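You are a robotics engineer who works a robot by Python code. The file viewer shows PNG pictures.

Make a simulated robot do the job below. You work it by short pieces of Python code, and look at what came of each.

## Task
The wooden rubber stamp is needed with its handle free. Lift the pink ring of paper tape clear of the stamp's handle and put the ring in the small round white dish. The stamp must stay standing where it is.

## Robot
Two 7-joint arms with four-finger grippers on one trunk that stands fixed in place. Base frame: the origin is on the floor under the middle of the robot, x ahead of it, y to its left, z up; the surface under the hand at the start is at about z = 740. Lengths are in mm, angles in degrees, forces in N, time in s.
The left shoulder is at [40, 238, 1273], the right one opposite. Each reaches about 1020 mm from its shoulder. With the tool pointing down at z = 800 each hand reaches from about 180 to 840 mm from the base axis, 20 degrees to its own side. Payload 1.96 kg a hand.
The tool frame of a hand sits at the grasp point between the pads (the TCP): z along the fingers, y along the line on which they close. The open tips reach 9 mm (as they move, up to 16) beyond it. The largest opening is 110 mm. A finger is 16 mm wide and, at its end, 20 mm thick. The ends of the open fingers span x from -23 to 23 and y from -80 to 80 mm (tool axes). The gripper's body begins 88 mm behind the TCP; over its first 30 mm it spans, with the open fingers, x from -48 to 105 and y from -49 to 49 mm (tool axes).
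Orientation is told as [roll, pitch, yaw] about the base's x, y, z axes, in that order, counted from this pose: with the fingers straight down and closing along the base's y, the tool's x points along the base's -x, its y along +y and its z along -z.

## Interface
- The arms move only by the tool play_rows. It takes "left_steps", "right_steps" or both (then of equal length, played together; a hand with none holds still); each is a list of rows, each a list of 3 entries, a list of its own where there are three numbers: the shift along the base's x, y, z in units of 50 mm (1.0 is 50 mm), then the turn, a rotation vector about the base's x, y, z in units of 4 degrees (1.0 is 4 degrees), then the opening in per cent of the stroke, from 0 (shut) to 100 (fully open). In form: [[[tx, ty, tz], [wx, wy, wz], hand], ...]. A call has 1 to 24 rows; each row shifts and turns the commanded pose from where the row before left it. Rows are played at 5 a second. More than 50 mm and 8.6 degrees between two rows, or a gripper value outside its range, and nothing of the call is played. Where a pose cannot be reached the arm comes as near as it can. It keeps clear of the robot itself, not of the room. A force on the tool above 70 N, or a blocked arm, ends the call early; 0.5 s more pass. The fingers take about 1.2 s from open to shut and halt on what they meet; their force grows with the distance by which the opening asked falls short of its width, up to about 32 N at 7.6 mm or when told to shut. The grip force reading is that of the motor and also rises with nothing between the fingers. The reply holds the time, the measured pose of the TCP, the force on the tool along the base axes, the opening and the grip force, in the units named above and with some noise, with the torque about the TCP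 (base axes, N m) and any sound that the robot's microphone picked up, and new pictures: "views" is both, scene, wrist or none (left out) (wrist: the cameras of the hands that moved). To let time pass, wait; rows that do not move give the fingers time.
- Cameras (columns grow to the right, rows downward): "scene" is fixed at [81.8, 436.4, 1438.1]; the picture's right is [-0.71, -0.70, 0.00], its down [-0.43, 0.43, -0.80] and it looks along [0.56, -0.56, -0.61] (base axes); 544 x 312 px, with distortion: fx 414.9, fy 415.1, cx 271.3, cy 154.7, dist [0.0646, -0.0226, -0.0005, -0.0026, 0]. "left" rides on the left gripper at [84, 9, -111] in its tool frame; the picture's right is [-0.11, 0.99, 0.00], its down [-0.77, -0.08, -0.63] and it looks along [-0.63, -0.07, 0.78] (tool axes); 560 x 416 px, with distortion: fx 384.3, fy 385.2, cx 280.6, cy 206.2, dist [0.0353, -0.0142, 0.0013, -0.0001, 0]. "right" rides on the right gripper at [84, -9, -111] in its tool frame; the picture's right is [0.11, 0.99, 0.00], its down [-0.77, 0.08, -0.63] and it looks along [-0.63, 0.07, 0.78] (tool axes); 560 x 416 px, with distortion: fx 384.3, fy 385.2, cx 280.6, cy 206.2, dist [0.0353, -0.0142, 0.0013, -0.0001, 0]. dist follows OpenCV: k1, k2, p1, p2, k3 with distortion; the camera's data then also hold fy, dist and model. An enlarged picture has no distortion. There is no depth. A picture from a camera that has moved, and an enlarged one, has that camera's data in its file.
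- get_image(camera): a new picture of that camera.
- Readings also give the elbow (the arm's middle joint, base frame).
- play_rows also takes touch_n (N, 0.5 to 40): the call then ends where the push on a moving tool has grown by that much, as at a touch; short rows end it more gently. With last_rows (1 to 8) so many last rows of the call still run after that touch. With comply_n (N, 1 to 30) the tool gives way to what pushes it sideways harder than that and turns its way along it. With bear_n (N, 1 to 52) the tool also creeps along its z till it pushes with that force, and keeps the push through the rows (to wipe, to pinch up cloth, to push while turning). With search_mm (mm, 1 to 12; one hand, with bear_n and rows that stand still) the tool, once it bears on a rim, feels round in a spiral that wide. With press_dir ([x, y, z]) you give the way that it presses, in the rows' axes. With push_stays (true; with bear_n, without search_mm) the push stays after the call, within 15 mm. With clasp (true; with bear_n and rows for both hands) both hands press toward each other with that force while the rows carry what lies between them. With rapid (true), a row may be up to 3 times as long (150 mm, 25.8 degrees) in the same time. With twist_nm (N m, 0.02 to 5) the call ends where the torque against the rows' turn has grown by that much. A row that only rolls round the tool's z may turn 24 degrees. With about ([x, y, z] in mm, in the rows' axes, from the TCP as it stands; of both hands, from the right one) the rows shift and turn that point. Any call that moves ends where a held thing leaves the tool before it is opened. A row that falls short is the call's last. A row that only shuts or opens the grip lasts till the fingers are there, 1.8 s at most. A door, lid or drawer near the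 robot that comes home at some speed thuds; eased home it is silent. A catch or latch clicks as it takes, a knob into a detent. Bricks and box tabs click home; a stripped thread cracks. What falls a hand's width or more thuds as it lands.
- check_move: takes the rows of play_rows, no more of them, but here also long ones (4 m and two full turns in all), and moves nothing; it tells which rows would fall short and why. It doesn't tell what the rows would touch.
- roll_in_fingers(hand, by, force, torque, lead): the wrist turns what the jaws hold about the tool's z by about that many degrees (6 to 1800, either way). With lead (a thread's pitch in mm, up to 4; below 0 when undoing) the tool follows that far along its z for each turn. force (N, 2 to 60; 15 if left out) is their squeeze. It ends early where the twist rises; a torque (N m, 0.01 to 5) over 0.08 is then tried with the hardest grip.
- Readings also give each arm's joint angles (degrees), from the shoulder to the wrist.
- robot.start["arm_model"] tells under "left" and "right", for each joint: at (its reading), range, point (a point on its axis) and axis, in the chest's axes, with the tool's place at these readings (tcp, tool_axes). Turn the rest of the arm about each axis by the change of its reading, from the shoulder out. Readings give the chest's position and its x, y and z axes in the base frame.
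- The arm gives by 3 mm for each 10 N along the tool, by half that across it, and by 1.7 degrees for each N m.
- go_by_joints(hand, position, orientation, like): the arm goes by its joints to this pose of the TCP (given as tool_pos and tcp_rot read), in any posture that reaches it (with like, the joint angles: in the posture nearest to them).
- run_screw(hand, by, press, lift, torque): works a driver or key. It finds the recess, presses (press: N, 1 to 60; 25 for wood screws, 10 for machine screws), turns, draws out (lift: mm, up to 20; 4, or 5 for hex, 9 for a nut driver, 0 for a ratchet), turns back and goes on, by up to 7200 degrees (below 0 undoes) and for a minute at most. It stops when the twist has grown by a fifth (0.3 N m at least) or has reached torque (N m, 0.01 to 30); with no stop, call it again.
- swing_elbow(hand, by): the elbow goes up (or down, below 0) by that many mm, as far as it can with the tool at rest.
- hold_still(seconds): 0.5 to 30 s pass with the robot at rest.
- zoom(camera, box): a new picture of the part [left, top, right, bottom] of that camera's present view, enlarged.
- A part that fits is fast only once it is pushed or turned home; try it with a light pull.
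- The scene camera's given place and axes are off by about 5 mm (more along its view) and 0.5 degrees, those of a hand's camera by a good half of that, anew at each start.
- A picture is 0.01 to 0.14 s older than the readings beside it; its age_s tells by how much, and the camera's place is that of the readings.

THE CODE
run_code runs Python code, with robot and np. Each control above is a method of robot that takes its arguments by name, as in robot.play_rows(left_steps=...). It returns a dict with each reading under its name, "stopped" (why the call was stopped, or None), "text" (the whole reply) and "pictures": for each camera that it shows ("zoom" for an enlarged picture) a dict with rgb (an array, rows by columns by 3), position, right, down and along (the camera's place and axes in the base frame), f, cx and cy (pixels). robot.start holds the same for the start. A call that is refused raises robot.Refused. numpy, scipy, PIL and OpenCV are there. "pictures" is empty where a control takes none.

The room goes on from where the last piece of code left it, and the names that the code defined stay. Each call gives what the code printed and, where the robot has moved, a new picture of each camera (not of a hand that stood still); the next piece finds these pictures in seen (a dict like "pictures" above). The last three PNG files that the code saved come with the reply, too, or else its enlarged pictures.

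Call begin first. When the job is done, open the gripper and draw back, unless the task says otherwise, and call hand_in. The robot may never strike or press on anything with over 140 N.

Request:
begin()

```text
The code runs in /workdir/runs/start0.
t: 0.0
left_tool_pos: [524.2, 249.8, 1001.1]
left_tcp_rot: [0.0, 0.0, 0.0]
left_wrist_force: [0.2, -0.4, 0.8]
left_wrist_torque: [0.0, -0.03, 0.02]
left_grip_width: 110.1
left_finger_force: 0.1
left_joint angles: [69.8, 47.2, -69.3, 114.9, 123.8, -125.3, 108.3]
left_elbow: [346.9, 541.4, 1172.4]
right_tool_pos: [676.0, -323.5, 990.4]
right_tcp_rot: [0.0, -0.1, -0.1]
right_wrist_force: [0.2, 0.2, 0.2]
right_wrist_torque: [-0.02, 0.04, -0.01]
right_grip_width: 110.3
right_finger_force: 0.0
right_joint angles: [76.5, 41.5, -75.0, 80.8, 117.5, -115.6, 76.1]
right_elbow: [384.6, -510.1, 1198.7]
chest position: [0.0, -0.3, 1271.9]
chest axes: [[1.0, 0.0, 0.0], [0.0, 1.0, 0.0], [0.0, 0.0, 1.0]]
at 0 s; pictures: scene, right, left
```

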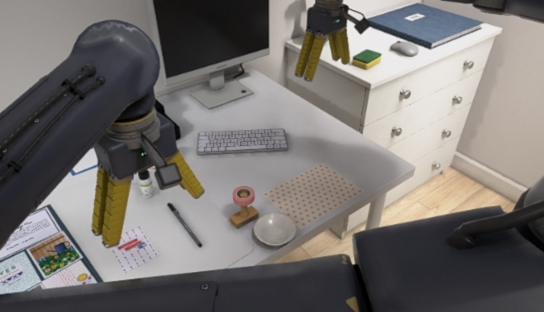

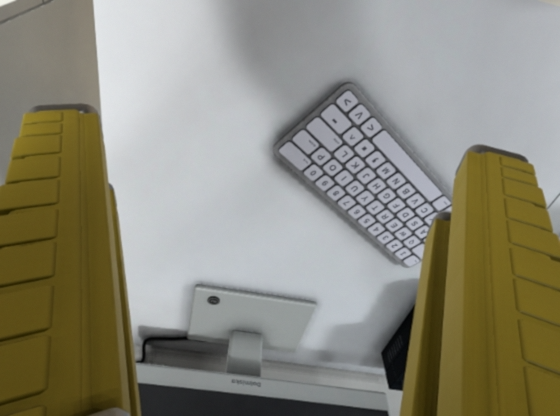

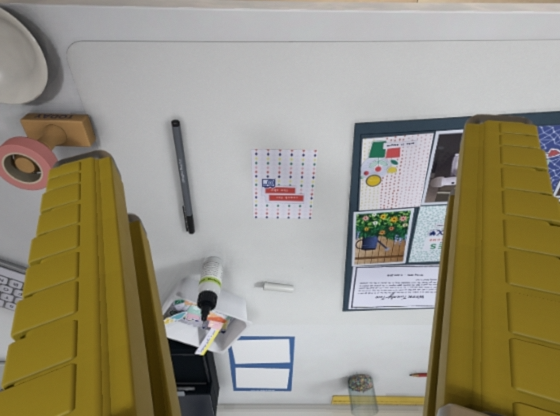

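```python
print(robot.start.keys())
for k,v in robot.start['pictures'].items():
    print(k,{a:b for a,b in v.items() if a!='rgb'})
print(robot.start['arm_model'])
z=robot.zoom(camera='scene',box=[205,170,315,260])
print(z['text'])
z2=robot.zoom(camera='left',box=[0,60,160,220])
print(z2['text'])
```

```text
dict_keys(['stopped', 'text', 't', 'left_tool_pos', 'left_tcp_rot', 'left_wrist_force', 'left_wrist_torque', 'left_grip_width', 'left_finger_force', 'left_joint angles', 'left_elbow', 'right_tool_pos', 'right_tcp_rot', 'right_wrist_force', 'right_wrist_torque', 'right_grip_width', 'right_finger_force', 'right_joint angles', 'right_elbow', 'chest position', 'chest axes', 'pictures', 'arm_model'])
scene {'position': array([  81.8,  436.4, 1438.1]), 'right': array([-0.7092, -0.705 ,  0.    ]), 'down': array([-0.4269,  0.4294, -0.7959]), 'along': array([ 0.5611, -0.5644, -0.6055]), 'f': 414.9, 'cx': 271.3, 'cy': 154.7, 'fy': 415.1, 'dist': array([ 0.0646, -0.0226, -0.0005, -0.0026,  0.    ]), 'model': 'radial', 'age_s': 0.048}
right {'position': array([ 593.1, -332.5, 1101.3]), 'right': array([-0.1053,  0.9945,  0.    ]), 'down': array([0.7728, 0.0819, 0.6293]), 'along': array([ 0.6258,  0.0663, -0.7772]), 'f': 384.3, 'cx': 280.6, 'cy': 206.2, 'fy': 385.2, 'dist': array([ 0.0353, -0.0142,  0.0013, -0.0001,  0.    ]), 'model': 'radial', 'age_s': 0.046}
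left {'position': array([ 442.1,  259.3, 1112.9]), 'right': array([1.058e-01, 9.944e-01, 7.000e-04]), 'down': array([ 0.7722, -0.0826,  0.63  ]), 'along': array([ 0.6265, -0.0662, -0.7766]), 'f': 384.3, 'cx': 280.6, 'cy': 206.2, 'fy': 385.2, 'dist': array([ 0.0353, -0.0142,  0.0013, -0.0001,  0.    ]), 'model': 'radial', 'age_s': 0.03}
{'left': {'at': [69.76, 47.2, -69.32, 114.86, 123.84, -125.31, 108.3], 'range': [[-66.0, 170.0], [-23.0, 147.0], [-147.0, 147.0], [2.0, 144.0], [-164.0, 164.0], [-164.0, 164.0], [-172.0, 172.0]], 'point': [[40.0, 161.1, 0.0], [40.0, 238.3, 0.0], [124.6, 335.7, -31.2], [347.4, 542.0, -100.9], [424.2, 457.9, -86.5], [524.0, 251.1, -43.5], [524.0, 251.1, -98.5]], 'axis': [[0.0, -1.0, 0.0], [0.346, 0.0, 0.9382], [-0.6374, -0.7338, 0.2351], [-0.0806, -0.2399, -0.9674], [-0.4274, 0.8852, -0.1839], [-0.8226, 0.2717, 0.4996], [-0.0006, 0.0005, 1.0]], 'slides': [False, False, False, False, False, False, False], 'tcp': [524.1, 251.0, -271.3], 'tool_axes': [[-1.0, -0.0006, -0.0006], [-0.0006, 1.0, -0.0005], [0.0006, -0.0005, -1.0]]}, 'right': {'at': [76.54, 41.46, -75.0, 80.82, 117.54, -115.58, 76.11], 'range': [[-66.0, 170.0], [-23.0, 147.0], [-147.0, 147.0], [2.0, 144.0], [-164.0, 164.0], [-164.0, 164.0], [-172.0, 172.0]], 'point': [[40.0, -161.1, 0.0], [40.0, -238.3, 0.0], [136.8, -326.2, -23.2], [385.1, -507.4, -73.8], [492.1, -465.9, -71.9], [676.6, -323.7, -54.7], [676.6, -323.7, -109.7]], 'axis': [[0.0, -1.0, 0.0], [-0.2327, 0.0, -0.9725], [0.7288, -0.6622, -0.1744], [0.0581, -0.1939, 0.9793], [0.7898, 0.6089, 0.0737], [0.8406, -0.2084, -0.5], [0.0001, 0.0, -1.0]], 'slides': [False, False, False, False, False, False, False], 'tcp': [676.6, -323.7, -282.6], 'tool_axes': [[-1.0, 0.0006, -0.0001], [0.0006, 1.0, 0.0], [0.0001, 0.0, -1.0]]}}
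3.50 times; it has an f, cx and cy of its own
2.61 times; it has an f, cx and cy of its own
at 0 s; pictures: 002_zoom.png, 003_zoom.png
```

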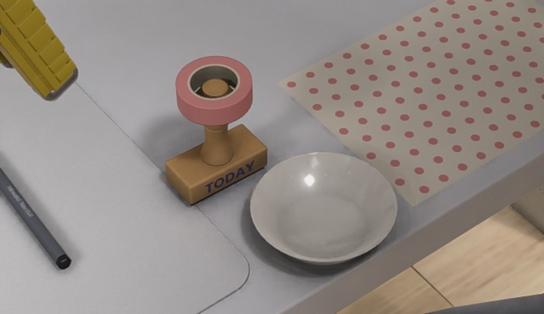

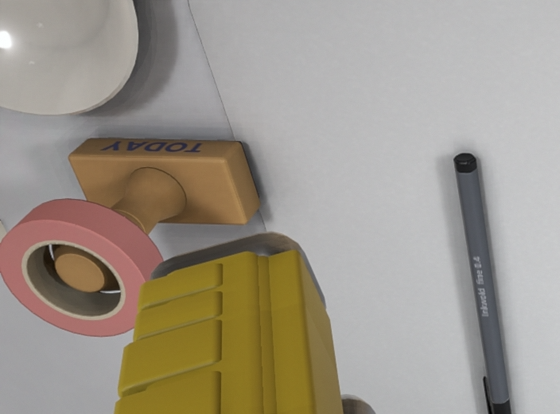

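```python
import cv2
from PIL import Image
def ray(p,u,v):
    if 'dist' in p and p['dist'] is not None:
        K=np.array([[p['f'],0,p['cx']],[0,p.get('fy',p['f']),p['cy']],[0,0,1]])
        x,y=cv2.undistortPoints(np.array([[[u,v]]],float),K,np.array(p['dist'],float))[0,0]
    else:
        x=(u-p['cx'])/p['f'];y=(v-p['cy'])/p.get('fy',p['f'])
    d=np.array(p['right'])*x+np.array(p['down'])*y+np.array(p['along'])
    return np.array(p['position'],float),d/np.linalg.norm(d)
def onz(p,u,v,z):
    o,d=ray(p,u,v);return o+d*(z-o[2])/d[2]
def tri(rs):
    A=np.zeros((3,3));b=np.zeros(3)
    for o,d in rs:
        M=np.eye(3)-np.outer(d,d);A+=M;b+=M@o
    x=np.linalg.solve(A,b)
    return x,[np.linalg.norm(np.cross(x-o,d)) for o,d in rs]
def proj(p,X):
    X=np.atleast_2d(X)-p['position']
    c=np.stack([X@p['right'],X@p['down'],X@p['along']],1)
    K=np.array([[p['f'],0,p['cx']],[0,p.get('fy',p['f']),p['cy']],[0,0,1]])
    d=np.array(p['dist'],float) if p.get('dist') is not None else np.zeros(5)
    return cv2.projectPoints(c,np.zeros(3),np.zeros(3),K,d)[0][:,0]
S0=z['pictures']['zoom'];L0=z2['pictures']['zoom']
print({a:b for a,b in S0.items() if a!='rgb'})
print('knob',tri([ray(S0,215,88),ray(L0,80,271)]))
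print('ring top',tri([ray(S0,213,80),ray(L0,70,277)]))
print('pen end',tri([ray(S0,63,262),ray(L0,465,162)]))
print('stamp corner', tri([ray(S0,191,186),ray(L0,243,144)]),tri([ray(S0,266,149),ray(L0,72,153)]))
print('dish',onz(S0,324,207,760))
z=robot.zoom(camera='scene',box=[220,178,270,232])
```

```text
{'position': array([  81.8,  436.4, 1438.1]), 'right': array([-0.7092, -0.705 ,  0.    ]), 'down': array([-0.4269,  0.4294, -0.7959]), 'along': array([ 0.5611, -0.5644, -0.6055]), 'f': 1451.1, 'cx': 311.1, 'cy': -53.4, 'age_s': 0.048}
knob (array([633.08443582, -26.6853435 , 773.26229281]), [np.float64(0.08241181828294547), np.float64(0.08241181828295144)])
ring top (array([627.77917058, -20.74697389, 787.21327379]), [np.float64(0.523715902209736), np.float64(0.5237159022098067)])
pen end (array([627.04111749, 117.13558348, 719.27738984]), [np.float64(4.372541824309011), np.float64(4.3725418243090575)])
stamp corner (array([606.50177194,  27.61835887, 730.73896195]), [np.float64(7.781979501499181), np.float64(7.781979501499183)]) (array([607.61017447, -47.57428443, 717.32441687]), [np.float64(1.2840021572675577), np.float64(1.2840021572676386)])
dish [515.11394371 -10.88992618 760.        ]
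at 0 s; pictures: 004_zoom.png
```

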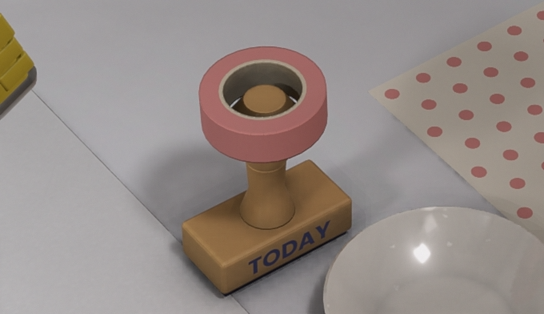

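```python
from scipy.spatial.transform import Rotation as Rot
state={'left':robot.start,'right':robot.start}
last=robot.start
grip={'left':100,'right':100}
def Rm(rpy): return Rot.from_euler('xyz',rpy,degrees=True)
def mkrows(d,rv,g,step=40,ang=7):
    d=np.array(d,float);rv=np.array(rv,float)
    n=int(max(1,np.ceil(np.linalg.norm(d)/step),np.ceil(np.linalg.norm(rv)/ang)))
    return [[list(map(float,d/n/50)),list(map(float,rv/n/4)),g] for _ in range(n)]
def show(r,h):
    print(h,'pos',r[h+'_tool_pos'],'rot',r[h+'_tcp_rot'],'F',r[h+'_wrist_force'],'T',r[h+'_wrist_torque'],'w',r[h+'_grip_width'],'ff',r[h+'_finger_force'],'stopped',r['stopped'])
def rel(h,d=(0,0,0),rv=(0,0,0),g=None,step=40,ang=7,views='none',tail=0,**kw):
    global last
    if g is not None: grip[h]=g
    rows=mkrows(d,rv,grip[h],step,ang)+[[[0,0,0],[0,0,0],grip[h]]]*tail
    for i in range(0,len(rows),24):
        a={h+'_steps':rows[i:i+24]}
        if views!='none': a['views']=views
        r=robot.play_rows(**a,**kw);last=r
        if r['stopped']: break
    show(r,h);return r
def goto(h,pos,rpy=None,**kw):
    p=np.array(last[h+'_tool_pos']);rv=(0,0,0)
    if rpy is not None: rv=(Rm(rpy)*Rm(last[h+'_tcp_rot']).inv()).as_rotvec(degrees=True)
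    return rel(h,np.array(pos)-p,rv,**kw)
r=goto('left',[510,0,970],[0,0,0],tail=2)
print(r['text'])
A=robot.get_image(camera='left')['pictures']['left']
```

```text
left pos [508.2, 1.6, 970.0] rot [0.0, 0.0, 0.0] F [0.4, 0.4, 0.3] T [-0.03, -0.03, 0.0] w 110.1 ff 0.2 stopped None
t: 2.1
left_tool_pos: [508.2, 1.6, 970.0]
left_tcp_rot: [0.0, 0.0, 0.0]
left_wrist_force: [0.4, 0.4, 0.3]
left_mean force: [-0.14, -0.78, -0.26]
left_wrist_torque: [-0.03, -0.03, 0.0]
left_grip_width: 110.1
left_finger_force: 0.2
left_joint angles: [72.7, 17.4, -79.4, 106.2, 118.4, -123.5, 129.1]
left_elbow: [456.9, 338.4, 1148.2]
right_tool_pos: [676.0, -323.7, 990.4]
right_tcp_rot: [0.0, -0.1, -0.1]
right_wrist_force: [-0.4, 0.1, -0.1]
right_mean force: [-0.2, 0.2, 0.01]
right_wrist_torque: [0.03, -0.03, 0.02]
right_grip_width: 110.3
right_finger_force: 0.0
right_joint angles: [76.5, 41.5, -75.0, 80.8, 117.5, -115.6, 76.1]
right_elbow: [384.6, -510.1, 1198.7]
left joints allow a turn about the tool's z of: [320.0, -50.0]
chest position: [0.0, -0.5, 1271.9]
chest axes: [[1.0, 0.0, 0.0], [0.0, 1.0, 0.0001], [0.0, -0.0001, 1.0]]
at 2 s; pictures: scene, left
```

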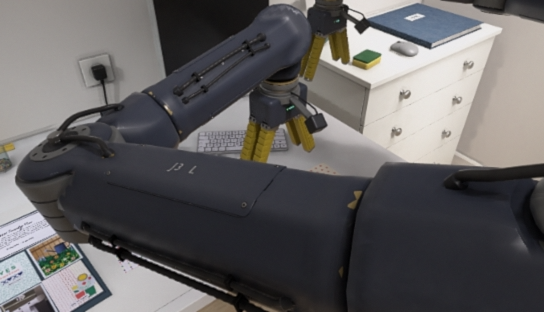

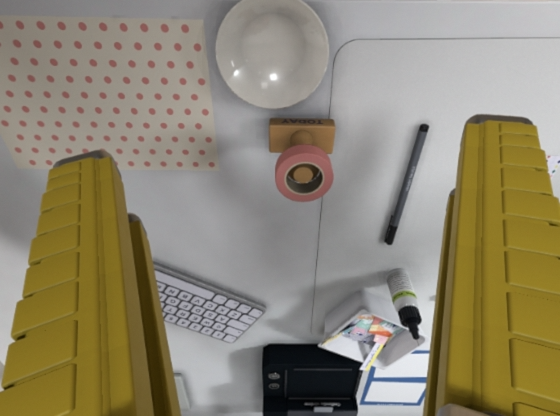

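```python
A1=robot.zoom(camera='left',box=[245,110,365,210])['pictures']['zoom']
A2=robot.zoom(camera='left',box=[190,0,360,126])['pictures']['zoom']
r=goto('left',[625,0,960],[0,0,0],tail=2)
B=robot.get_image(camera='left')['pictures']['left']
print(proj(B,[[615,0,800]]))
u,v=proj(B,[[615,0,790]])[0]
B1=robot.zoom(camera='left',box=[int(u-70),0,int(u+70),105])['pictures']['zoom']
```

```text
left pos [625.9, -0.0, 960.6] rot [0.0, 0.1, 0.0] F [-0.3, 0.2, 0.4] T [-0.03, -0.01, 0.02] w 110.1 ff 0.0 stopped None
[[276.32910066  33.02153084]]
at 3 s; pictures: scene, left, 008_zoom.png, 009_zoom.png, 012_zoom.png
```

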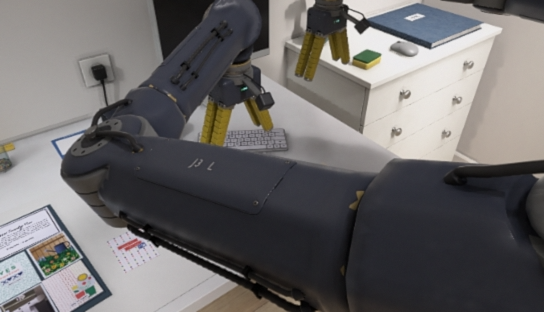

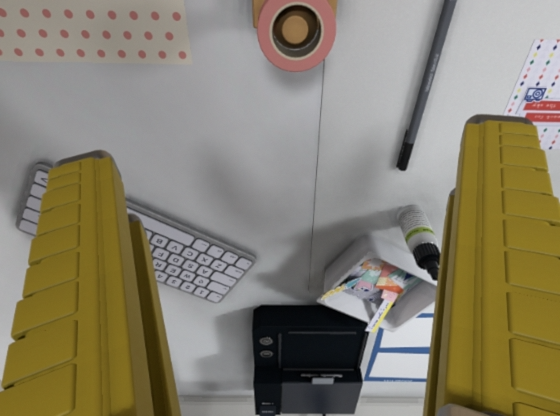

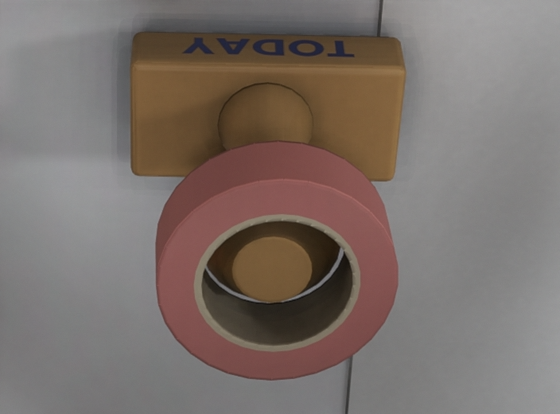

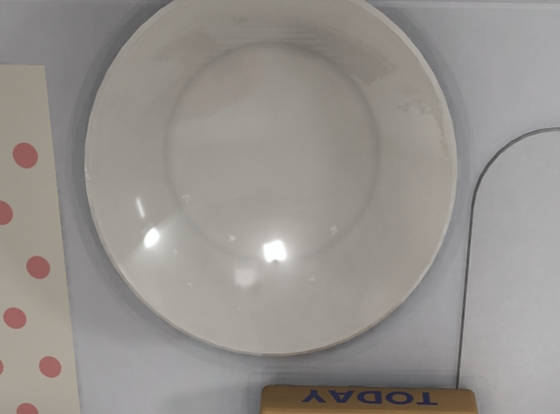

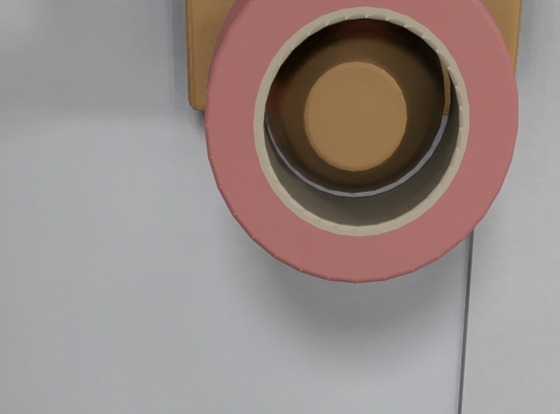

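```python
print('knob',tri([ray(A1,272,269),ray(B1,356,116)]))
print('knob3',tri([ray(A1,272,269),ray(B1,356,116),ray(L0,80,271),ray(S0,215,88)]))
print('ring',tri([ray(A1,277,282),ray(B1,361,121)]))
print('ring3',tri([ray(A1,277,282),ray(B1,361,121),ray(L0,70,277),ray(S0,213,80)]))
print('paper corner',tri([ray(A,218,169),ray(B,191,64)]))
print('pen end',tri([ray(A,388,242),ray(B,402,169)]))
print('stamp corner',tri([ray(A1,134,174),ray(B1,192,108)]))
from scipy.optimize import least_squares
def fitcirc(obs,x0):
    def f(x):
        e=[]
        for p,pts in obs:
            for u,v in pts:
                q=onz(p,u,v,x[2]);e.append(np.hypot(q[0]-x[0],q[1]-x[1])-x[3])
        return e
    s=least_squares(f,x0);return s.x,np.round(s.fun,2)
print('inner core', fitcirc([(A1,[(195,283),(360,283),(277,214),(277,351)]),(B1,[(254,121),(468,121),(361,7),(361,236)])],[600,0,800,15]))
print('outer', fitcirc([(A1,[(156,280),(398,280),(277,179),(277,380)]),(B1,[(205,121),(519,121),(361,282)])],[600,0,800,22]))
for zz in (740,750,760,770):
    print(zz,[np.round(onz(A2,*q,zz),1) for q in [(85,170),(457,170),(270,356)]])
```

```text
knob (array([610.04460393,  10.98915896, 815.91702524]), [np.float64(1.434356664121914), np.float64(1.4343566641219139)])
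knob3 (array([605.94885606,   8.76803444, 817.53519836]), [np.float64(2.5298008192486887), np.float64(5.112751854880498), np.float64(2.8935664664726093), np.float64(10.132593552421323)])
ring (array([609.38024843,  11.70213986, 821.52000915]), [np.float64(1.365502002928063), np.float64(1.365502002928058)])
ring3 (array([604.91198267,   9.63156021, 824.46301374]), [np.float64(2.0407867238538255), np.float64(4.950758074370779), np.float64(2.42663576090027), np.float64(8.96403304567231)])
paper corner (array([650.84664884, -80.66878005, 730.79800031]), [np.float64(1.3166524791544185), np.float64(1.3166524791544336)])
pen end (array([773.87434935, 108.91110291, 739.79903459]), [np.float64(2.3325381661232902), np.float64(2.332538166123336)])
stamp corner (array([621.07540427, -19.61509882, 755.69937777]), [np.float64(1.4262018531028515), np.float64(1.4262018531028484)])
inner core (array([610.38969551,  11.68265191, 820.93818667,  16.49370306]), array([ 1.15, -1.44,  0.01,  0.21, -1.38,  1.22,  0.23,  0.01]))
outer (array([610.5328411 ,  11.69463193, 820.59078426,  24.09355725]), array([ 1.32, -1.53,  0.11,  0.31, -1.44,  1.45, -0.22]))
740 [array([527.3, -56.5, 740. ]), array([537.5,  40.2, 740. ]), array([584. , -14.6, 740. ])]
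750 [array([524.3, -54.5, 750. ]), array([534.3,  39.3, 750. ]), array([579.4, -13.9, 750. ])]
760 [array([521.4, -52.6, 760. ]), array([531.1,  38.4, 760. ]), array([574.8, -13.2, 760. ])]
770 [array([518.5, -50.6, 770. ]), array([527.8,  37.5, 770. ]), array([570.2, -12.5, 770. ])]
at 3 s; pictures: none, as the robot has not moved
```

```python
def chk(h,pos,rpy):
    p=np.array(last[h+'_tool_pos'])
    rv=(Rm(rpy)*Rm(last[h+'_tcp_rot']).inv()).as_rotvec(degrees=True)
    rows=mkrows(np.array(pos)-p,rv,grip[h])
    print(robot.check_move(**{h+'_steps':rows})['text'])
chk('left',[570,140,930],[0,-35,-70])
chk('left',[560,140,930],[0,-35,-60])
chk('left',[520,10,900],[0,-40,0])
```

```text
every row is in reach
every row is in reach
every row is in reach
at 3 s; pictures: scene
```

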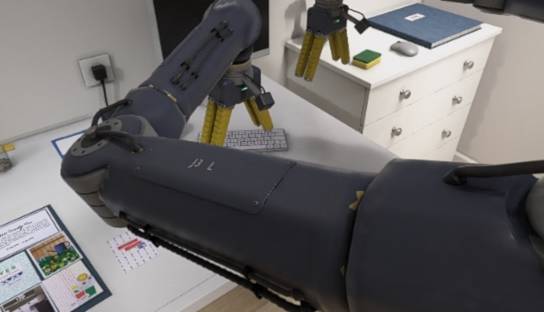

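```python
r=goto('left',[550,120,950],[0,-40,-60],tail=1)
print(r['left_elbow'],r['left_joint angles'])
r=goto('left',[550,120,850],[0,-40,-60],tail=2)
print(r['left_elbow'],r['left_joint angles'])
C=robot.get_image(camera='left')['pictures']['left']
u,v=proj(C,[[610,11,790]])[0];print(u,v,C['position'])
C1=robot.zoom(camera='left',box=[int(u-105),int(v-80),int(u+105),int(v+80)])['pictures']['zoom']
```

```text
left pos [550.3, 119.3, 950.1] rot [-0.1, -40.3, -60.0] F [0.0, 0.4, -0.3] T [-0.01, -0.03, 0.02] w 110.1 ff 0.1 stopped None
[272.2, 494.9, 997.3] [36.2, 38.3, -40.7, 119.6, 86.2, -88.6, 22.0]
left pos [548.1, 121.3, 847.9] rot [0.2, -39.7, -60.1] F [0.1, 0.5, -0.2] T [-0.03, 0.0, 0.02] w 110.1 ff 0.1 stopped None
[230.6, 481.0, 952.4] [26.7, 35.5, -40.4, 111.7, 77.1, -79.4, 8.9]
284.5337818227672 153.45149879180013 [491.2 243.  880.3]
at 7 s; pictures: scene, left, 021_zoom.png
```

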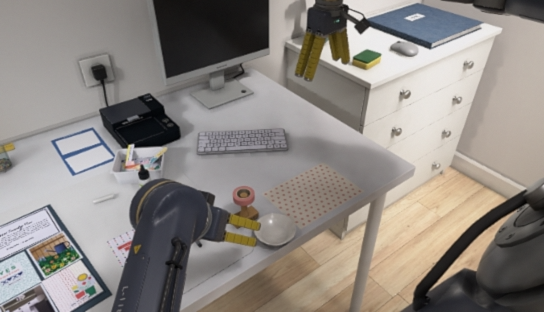

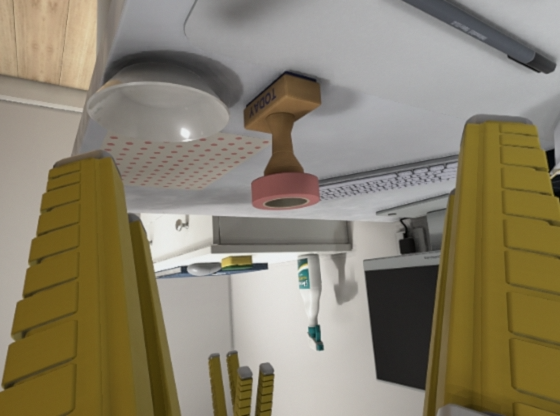

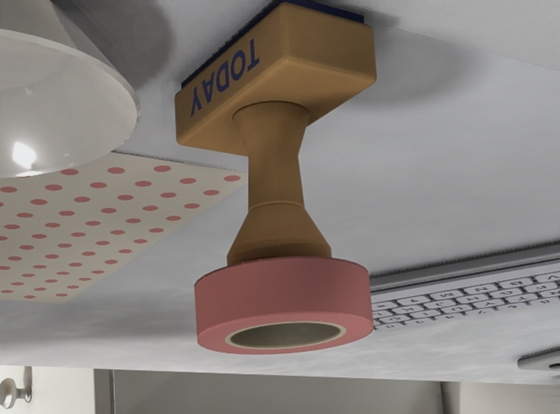

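```python
print('ring top',tri([ray(A1,277,282),ray(B1,361,121),ray(C1,286,335)]))
print('ring top AC',tri([ray(A1,277,282),ray(C1,286,335)]))
print('ring top BC',tri([ray(B1,361,121),ray(C1,286,335)]))
C2=robot.zoom(camera='left',box=[75,35,255,165])['pictures']['zoom']
def circ(c,r,n=72):
    t=np.linspace(0,2*np.pi,n);return np.stack([c[0]+r*np.cos(t),c[1]+r*np.sin(t),np.full(n,c[2])],1)
def draw(p,curves,scale=1):
    im=cv2.resize(p['rgb'].copy(),None,fx=scale,fy=scale)
    for c in curves:
        q=proj(p,c)*scale;cv2.polylines(im,[np.round(q).astype(np.int32)],False,(0,255,0),1)
    return im
cs=[circ([610,11,822],24),circ([610,11,807],24),circ([527,-7,760],47)]
ims=[draw(p,cs) for p in (A1,B1,C1,C2,A2,S0)]
ims=[cv2.copyMakeBorder(i,0,420-i.shape[0],0,560-i.shape[1],0) for i in ims]
Image.fromarray(np.vstack([np.hstack(ims[:3]),np.hstack(ims[3:])])).save('o.png')
Image.fromarray(C2['rgb']).save('c2.png')
```

```text
ring top (array([607.81879569,  11.70963641, 825.50213441]), [np.float64(1.735429815824733), np.float64(1.4097700228543817), np.float64(0.5809169375829488)])
ring top AC (array([607.8737668 ,  10.59618264, 825.20465238]), [np.float64(0.9697351689564352), np.float64(0.9697351689563111)])
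ring top BC (array([607.90911874,  12.8948223 , 826.26186137]), [np.float64(0.27817557577033314), np.float64(0.2781755757704288)])
at 7 s; pictures: o.png, c2.png
```

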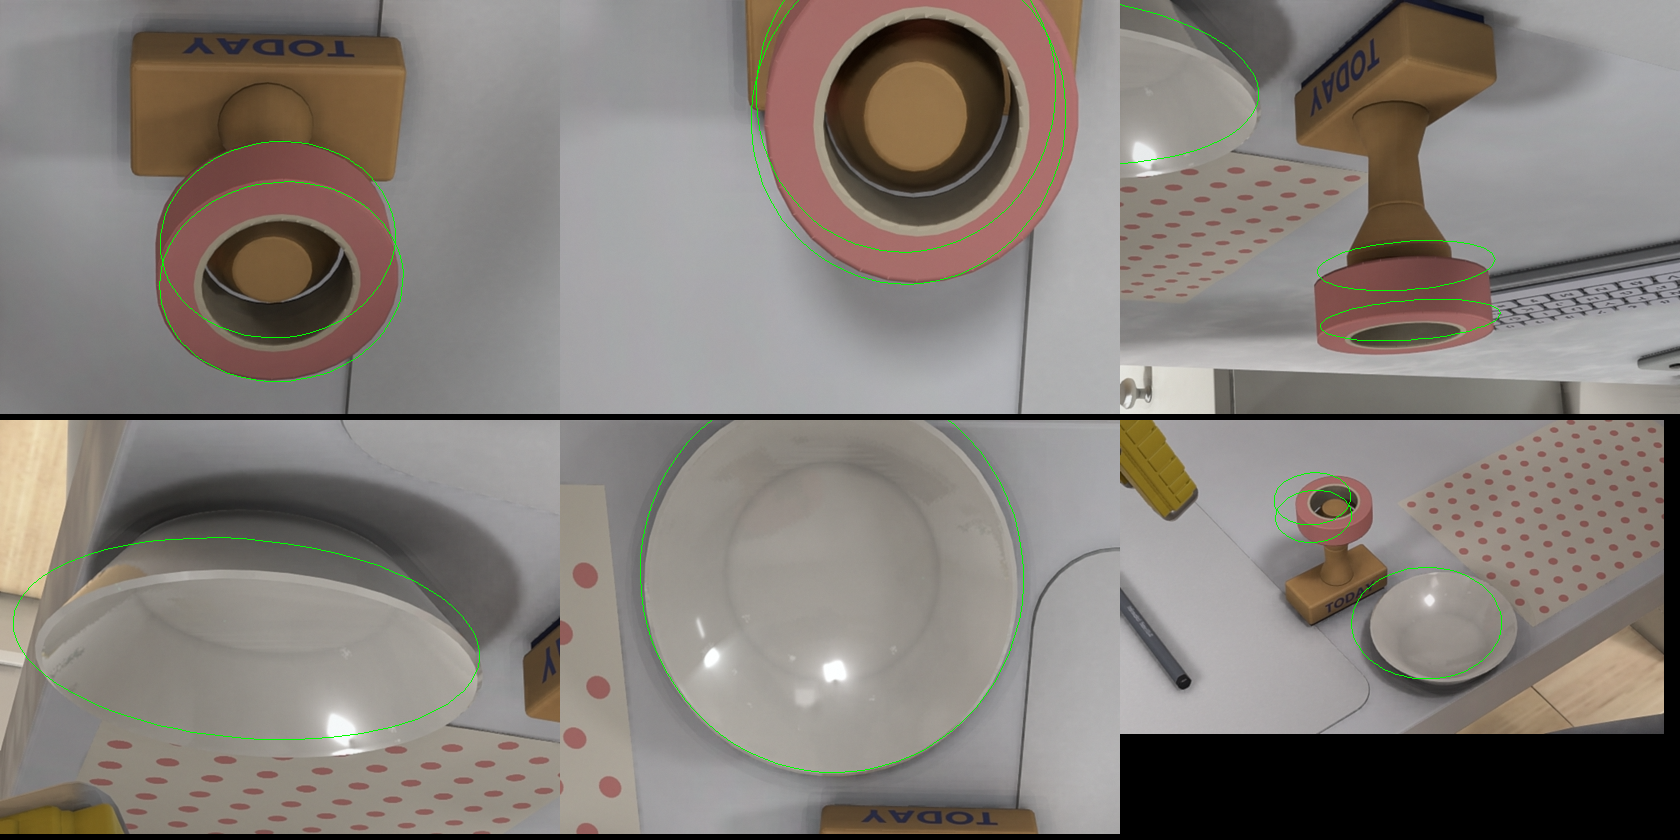

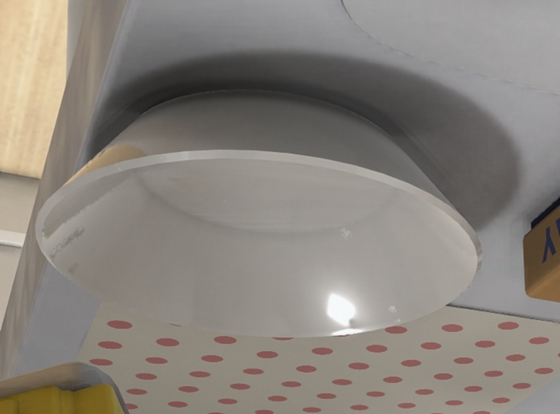

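```python
def fitcirc_px(obs,x0):
    def f(x):
        e=[]
        for p,pts in obs:
            q=proj(p,circ(x[:3],x[3],1440))
            cen=proj(p,x[:3])[0]
            for uv in pts:
                d=np.linalg.norm(q-np.array(uv),axis=1);i=d.argmin()
                s=np.sign(np.linalg.norm(np.array(uv)-cen)-np.linalg.norm(q[i]-cen))
                e.append(s*d[i]*np.linalg.norm(x[:3]-p['position'])/p['f'])
        return e
    s=least_squares(f,x0,diff_step=1e-3,x_scale=1.0);return np.round(s.x,1),np.round(s.fun,2)
print('rim',fitcirc_px([(A2,[(85,170),(457,170),(270,356),(165,5),(378,5)]),(C2,[(36,228),(482,258),(220,150),(300,338)])],[526,-7,766,45]))
print('floor',fitcirc_px([(A2,[(165,150),(380,150),(272,42),(272,260)]),(C2,[(140,182),(280,231),(200,218),(380,218)])],[526,-7,744,27]))
chk('right',[608,12,900],[0,0,0])
r=goto('right',[620,-60,960],[0,0,0],tail=1)
r=goto('right',[608,11.7,900],[0,0,0],g=42,tail=4)
D=robot.get_image(camera='left')['pictures']['left']
R0=robot.get_image(camera='right')['pictures']['right']
u,v=proj(D,[[608,11,885]])[0];print(u,v)
D1=robot.zoom(camera='left',box=[int(u-110),int(v-80),int(u+110),int(v+85)])['pictures']['zoom']
```

```text
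rim (array([528.3,  -7. , 765. ,  45.4]), array([ 0.07, -0.51, -0.8 ,  0.88,  1.34, -1.77,  0.74, -0.24,  0.44]))
floor (array([528.3,  -7. , 745.7,  27.4]), array([ 0.23, -0.08,  0.42, -1.48, -0.55, -0.35, -0.43,  2.23]))
every row is in reach
right pos [618.7, -60.5, 960.6] rot [-0.1, -0.1, -0.1] F [0.9, 0.3, -0.5] T [-0.02, -0.01, 0.0] w 110.3 ff 0.1 stopped None
right pos [609.8, 12.9, 899.0] rot [0.2, 0.2, 0.2] F [0.5, -0.8, 0.8] T [0.02, 0.0, -0.03] w 47.1 ff 3.3 stopped None
291.5926833655354 290.1886575857994
at 11 s; pictures: scene, right, 029_zoom.png
```

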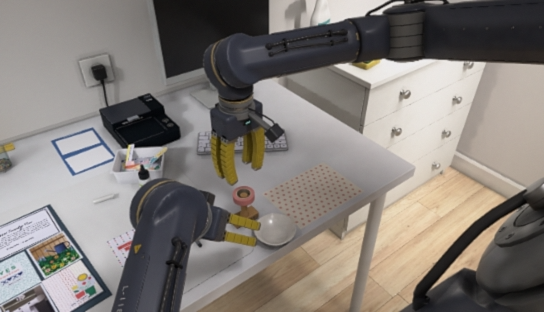

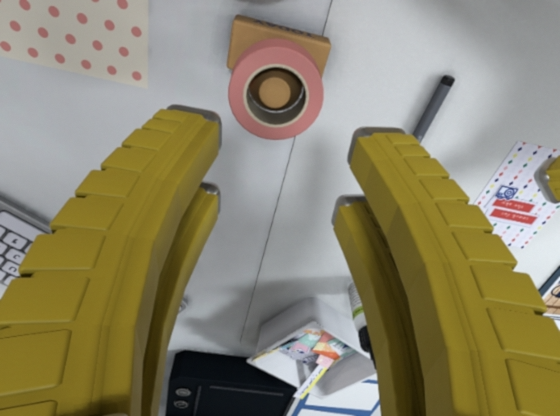

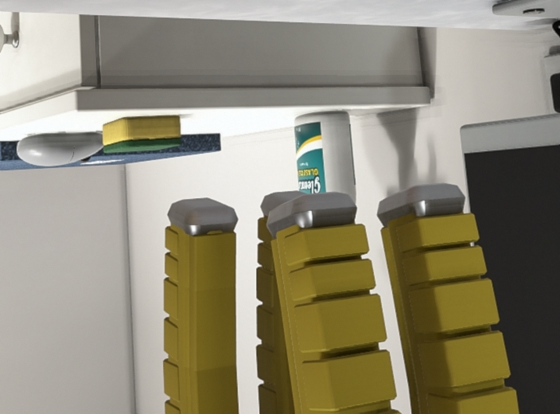

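```python
P=np.array(last['right_tool_pos'])
def rect(x0,x1,y0,y1,z): return np.array([[x0,y0,z],[x1,y0,z],[x1,y1,z],[x0,y1,z],[x0,y0,z]],float)
def tips(P,w,dz):
    return [P+rect(sx*7,sx*23,sy*w/2,sy*(w/2+20),-dz) for sx in (1,-1) for sy in (1,-1)]
R1=robot.zoom(camera='right',box=[140,10,430,225])['pictures']['zoom']
a=draw(D1,tips(P,47.1,15),2)
b=draw(R1,tips(P,47.1,15)+[circ([608,11.7,825.5],23.5)],2)
Image.fromarray(a[::-1,::-1]).save('a.png');Image.fromarray(b).save('b.png')
print(onz(R0,276,92,825.5))
```

```text
[601.88468007   9.915718   825.5       ]
at 11 s; pictures: a.png, b.png
```

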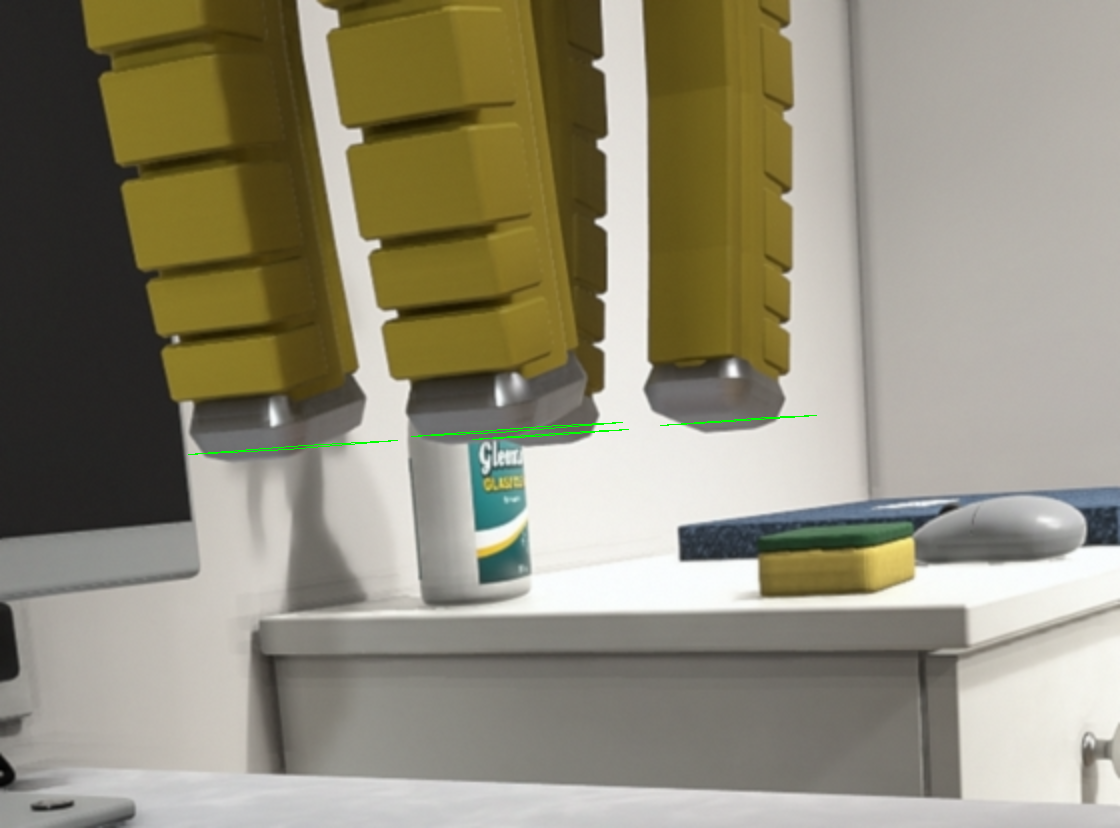

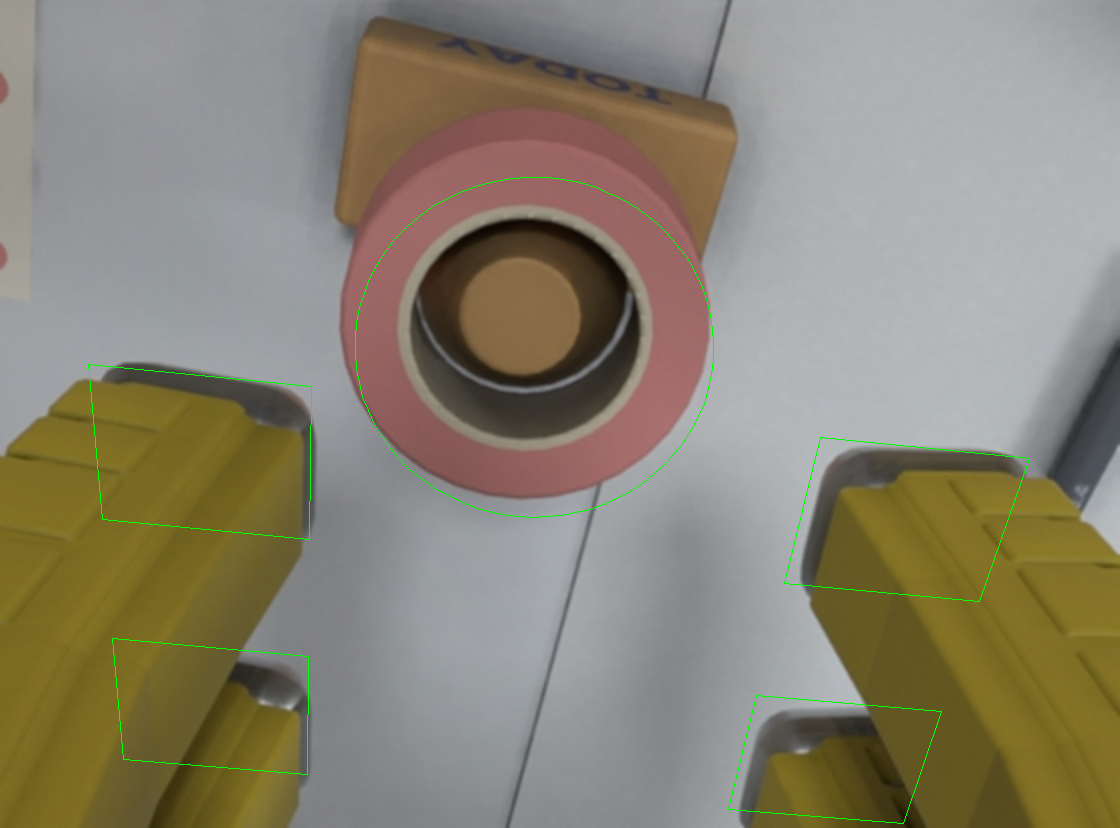

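```python
r=goto('right',[625,0,905],[0,0,-58],tail=3)
P=np.array(last['right_tool_pos'])
D=robot.get_image(camera='left')['pictures']['left']
u,v=proj(D,[P-[0,0,5]])[0];print(u,v)
D2=robot.zoom(camera='left',box=[int(u-90),int(v-50),int(u+90),int(v+85)])['pictures']['zoom']
R2=robot.zoom(camera='right',box=[140,0,430,215])['pictures']['zoom']
Rz=Rm(last['right_tcp_rot'])
def tipsR(P,Rz,w,dz): return [P+Rz.apply(t) for t in tips(np.zeros(3),w,dz)]
a=draw(D2,tipsR(P,Rz,47.1,15)+tipsR(P,Rz,47.1,0),2)
b=draw(R2,[circ([608,11.7,825.5],23.5)],2)
Image.fromarray(a[::-1,::-1]).save('a.png');Image.fromarray(b).save('b.png')
```

```text
right pos [626.0, 0.2, 905.5] rot [0.0, 0.1, -57.9] F [-0.5, 0.6, 0.7] T [0.05, -0.01, 0.01] w 47.1 ff 3.1 stopped None
309.4044848754109 311.60068031472133
at 13 s; pictures: scene, right, a.png, b.png
```

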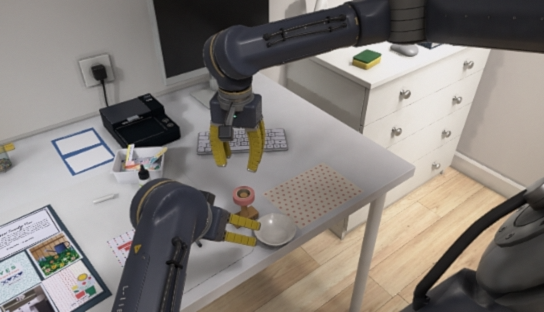

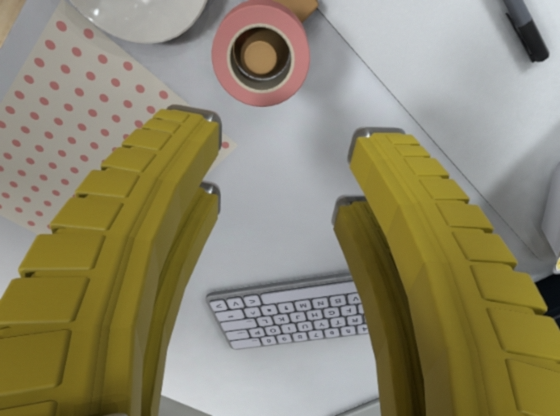

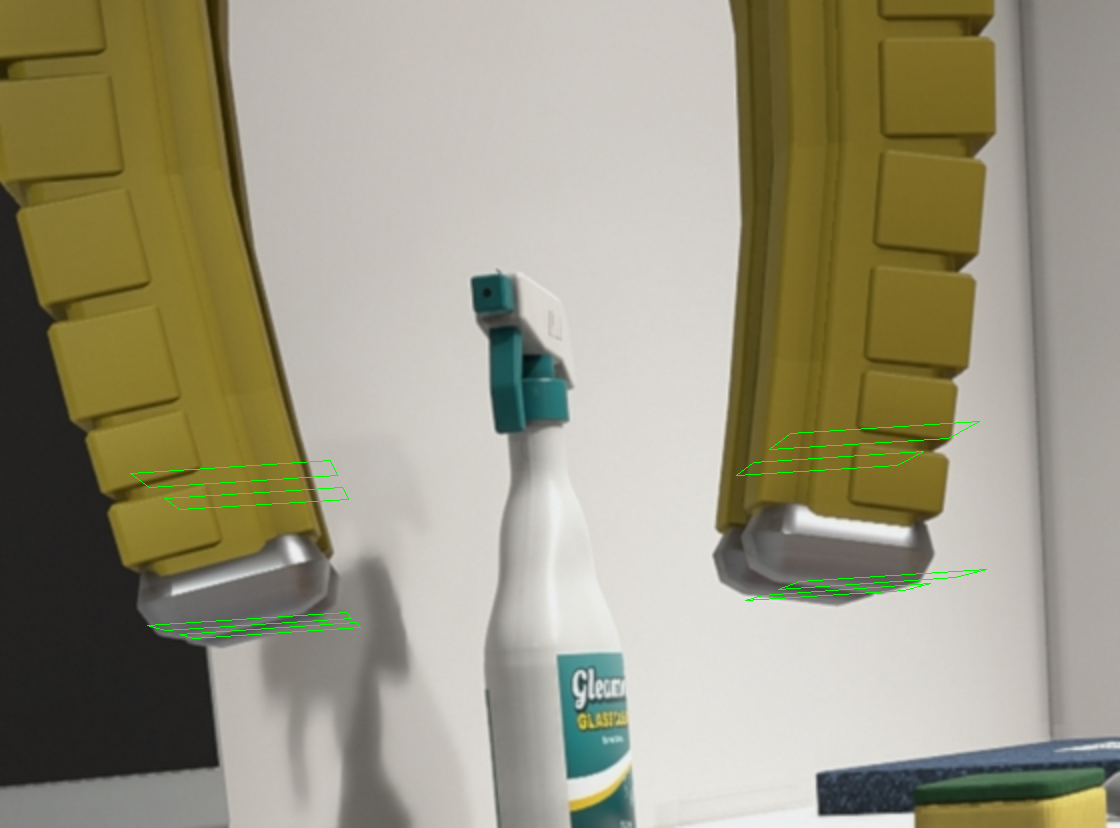

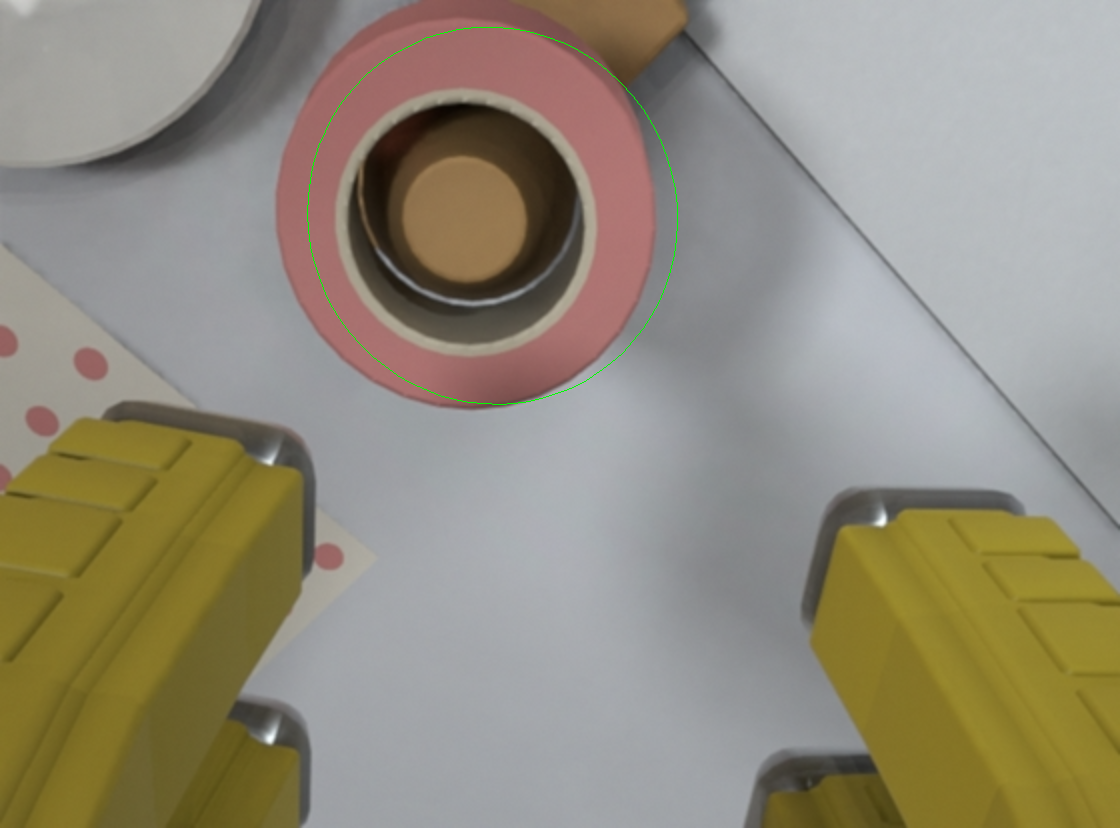

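```python
print(tri([ray(R1,263,164),ray(R2,233.5,111.5)]))
print(onz(R1,263,164,825.5),onz(R2,233.5,111.5,825.5))
r=goto('right',[604,10,880],[0,0,0],g=58,tail=2)
r=goto('right',[604,10,852],[0,0,0],step=15,tail=3)
def look(name='',zc=820):
    global P,D1,R3
    P=np.array(last['right_tool_pos'])
    D=robot.get_image(camera='left')['pictures']['left']
    u,v=proj(D,[[P[0],P[1],zc]])[0]
    D1=robot.zoom(camera='left',box=[int(u-125),max(0,int(v-110)),int(u+125),max(0,int(v-110))+186])['pictures']['zoom']
    R3=robot.zoom(camera='right',box=[140,50,430,265])['pictures']['zoom']
    Image.fromarray(cv2.resize(D1['rgb'],None,fx=2,fy=2,interpolation=cv2.INTER_CUBIC)[::-1,::-1]).save('a.png')
    Image.fromarray(cv2.resize(R3['rgb'],None,fx=2,fy=2,interpolation=cv2.INTER_CUBIC)).save('b.png')
look()
```

```text
(array([604.97897107,  10.07353037, 823.52538918]), [np.float64(0.3566535349759593), np.float64(0.35665353497568764)])
[603.83879747  10.21555843 825.5       ] [604.94330433  10.39686984 825.5       ]
right pos [603.3, 9.9, 879.6] rot [-0.1, -0.2, 0.0] F [-0.5, 0.3, -0.4] T [0.01, -0.02, 0.01] w 65.0 ff 2.9 stopped None
right pos [604.6, 10.3, 851.7] rot [-0.1, -0.2, -0.1] F [0.3, 0.5, -0.4] T [0.0, -0.02, 0.0] w 65.0 ff 2.7 stopped None
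at 17 s; pictures: scene, right, a.png, b.png
```

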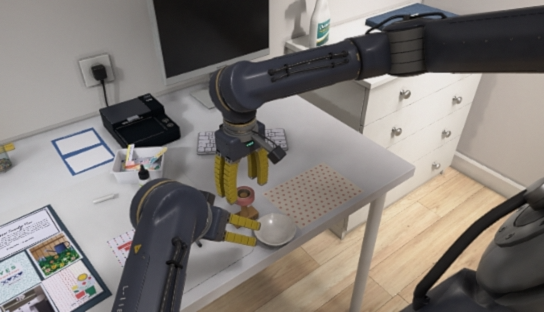

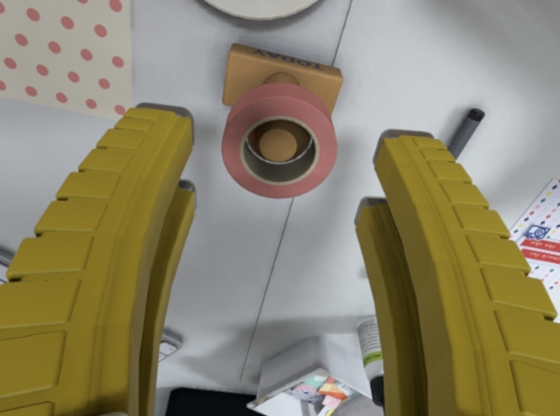

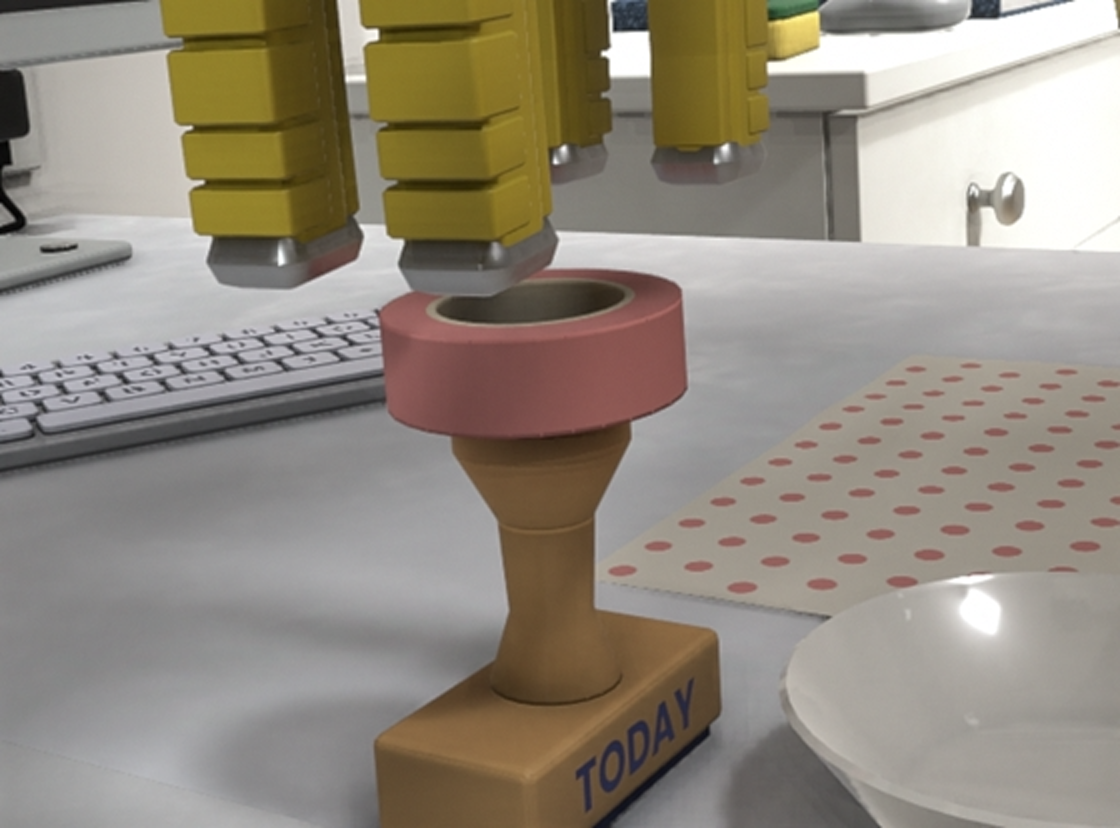

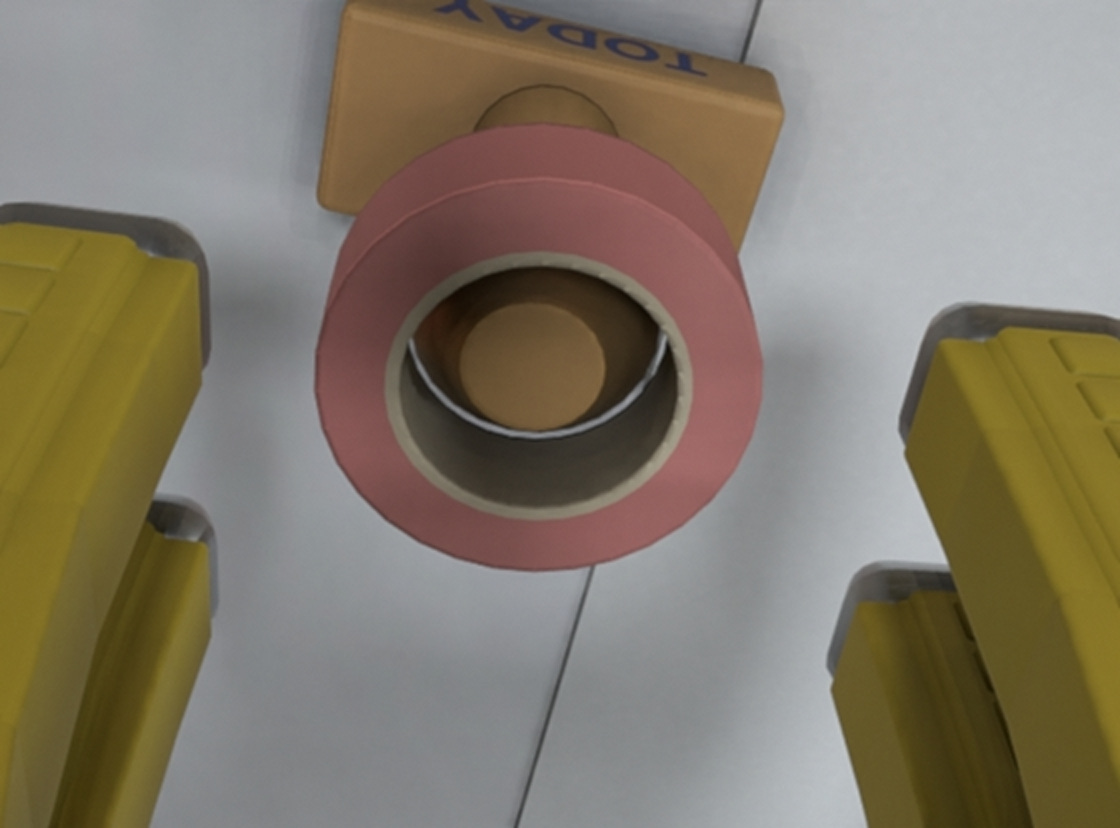

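```python
print(tri([ray(R1,263,164),ray(R2,233.5,111.5),ray(R3,269.5,193)]))
print(onz(R3,269.5,193,824.5),onz(R3,316/2,375/2,824.5),onz(R3,763/2,380/2,824.5),onz(R3,540/2,179/2,824.5),onz(R3,540/2,571/2,824.5))
r=goto('right',[604,10.2,829.5],[0,0,0],step=8,tail=3)
look()
```

```text
(array([605.38679313,   9.58198987, 821.79492497]), [np.float64(0.761597928123009), np.float64(0.2782976550714003), np.float64(0.5654960250158771)])
[603.56164583   8.88688694 824.5       ] [604.79793794 -15.24191717 824.5       ] [600.19775214  32.9283921  824.5       ] [580.09217171   6.53777411 824.5       ] [628.95067187  11.65566304 824.5       ]
right pos [603.6, 9.1, 831.8] rot [0.3, 0.3, 0.0] F [-0.2, -0.1, -0.7] T [0.01, 0.0, 0.01] w 65.0 ff 2.7 stopped None
at 18 s; pictures: scene, right, a.png, b.png
```

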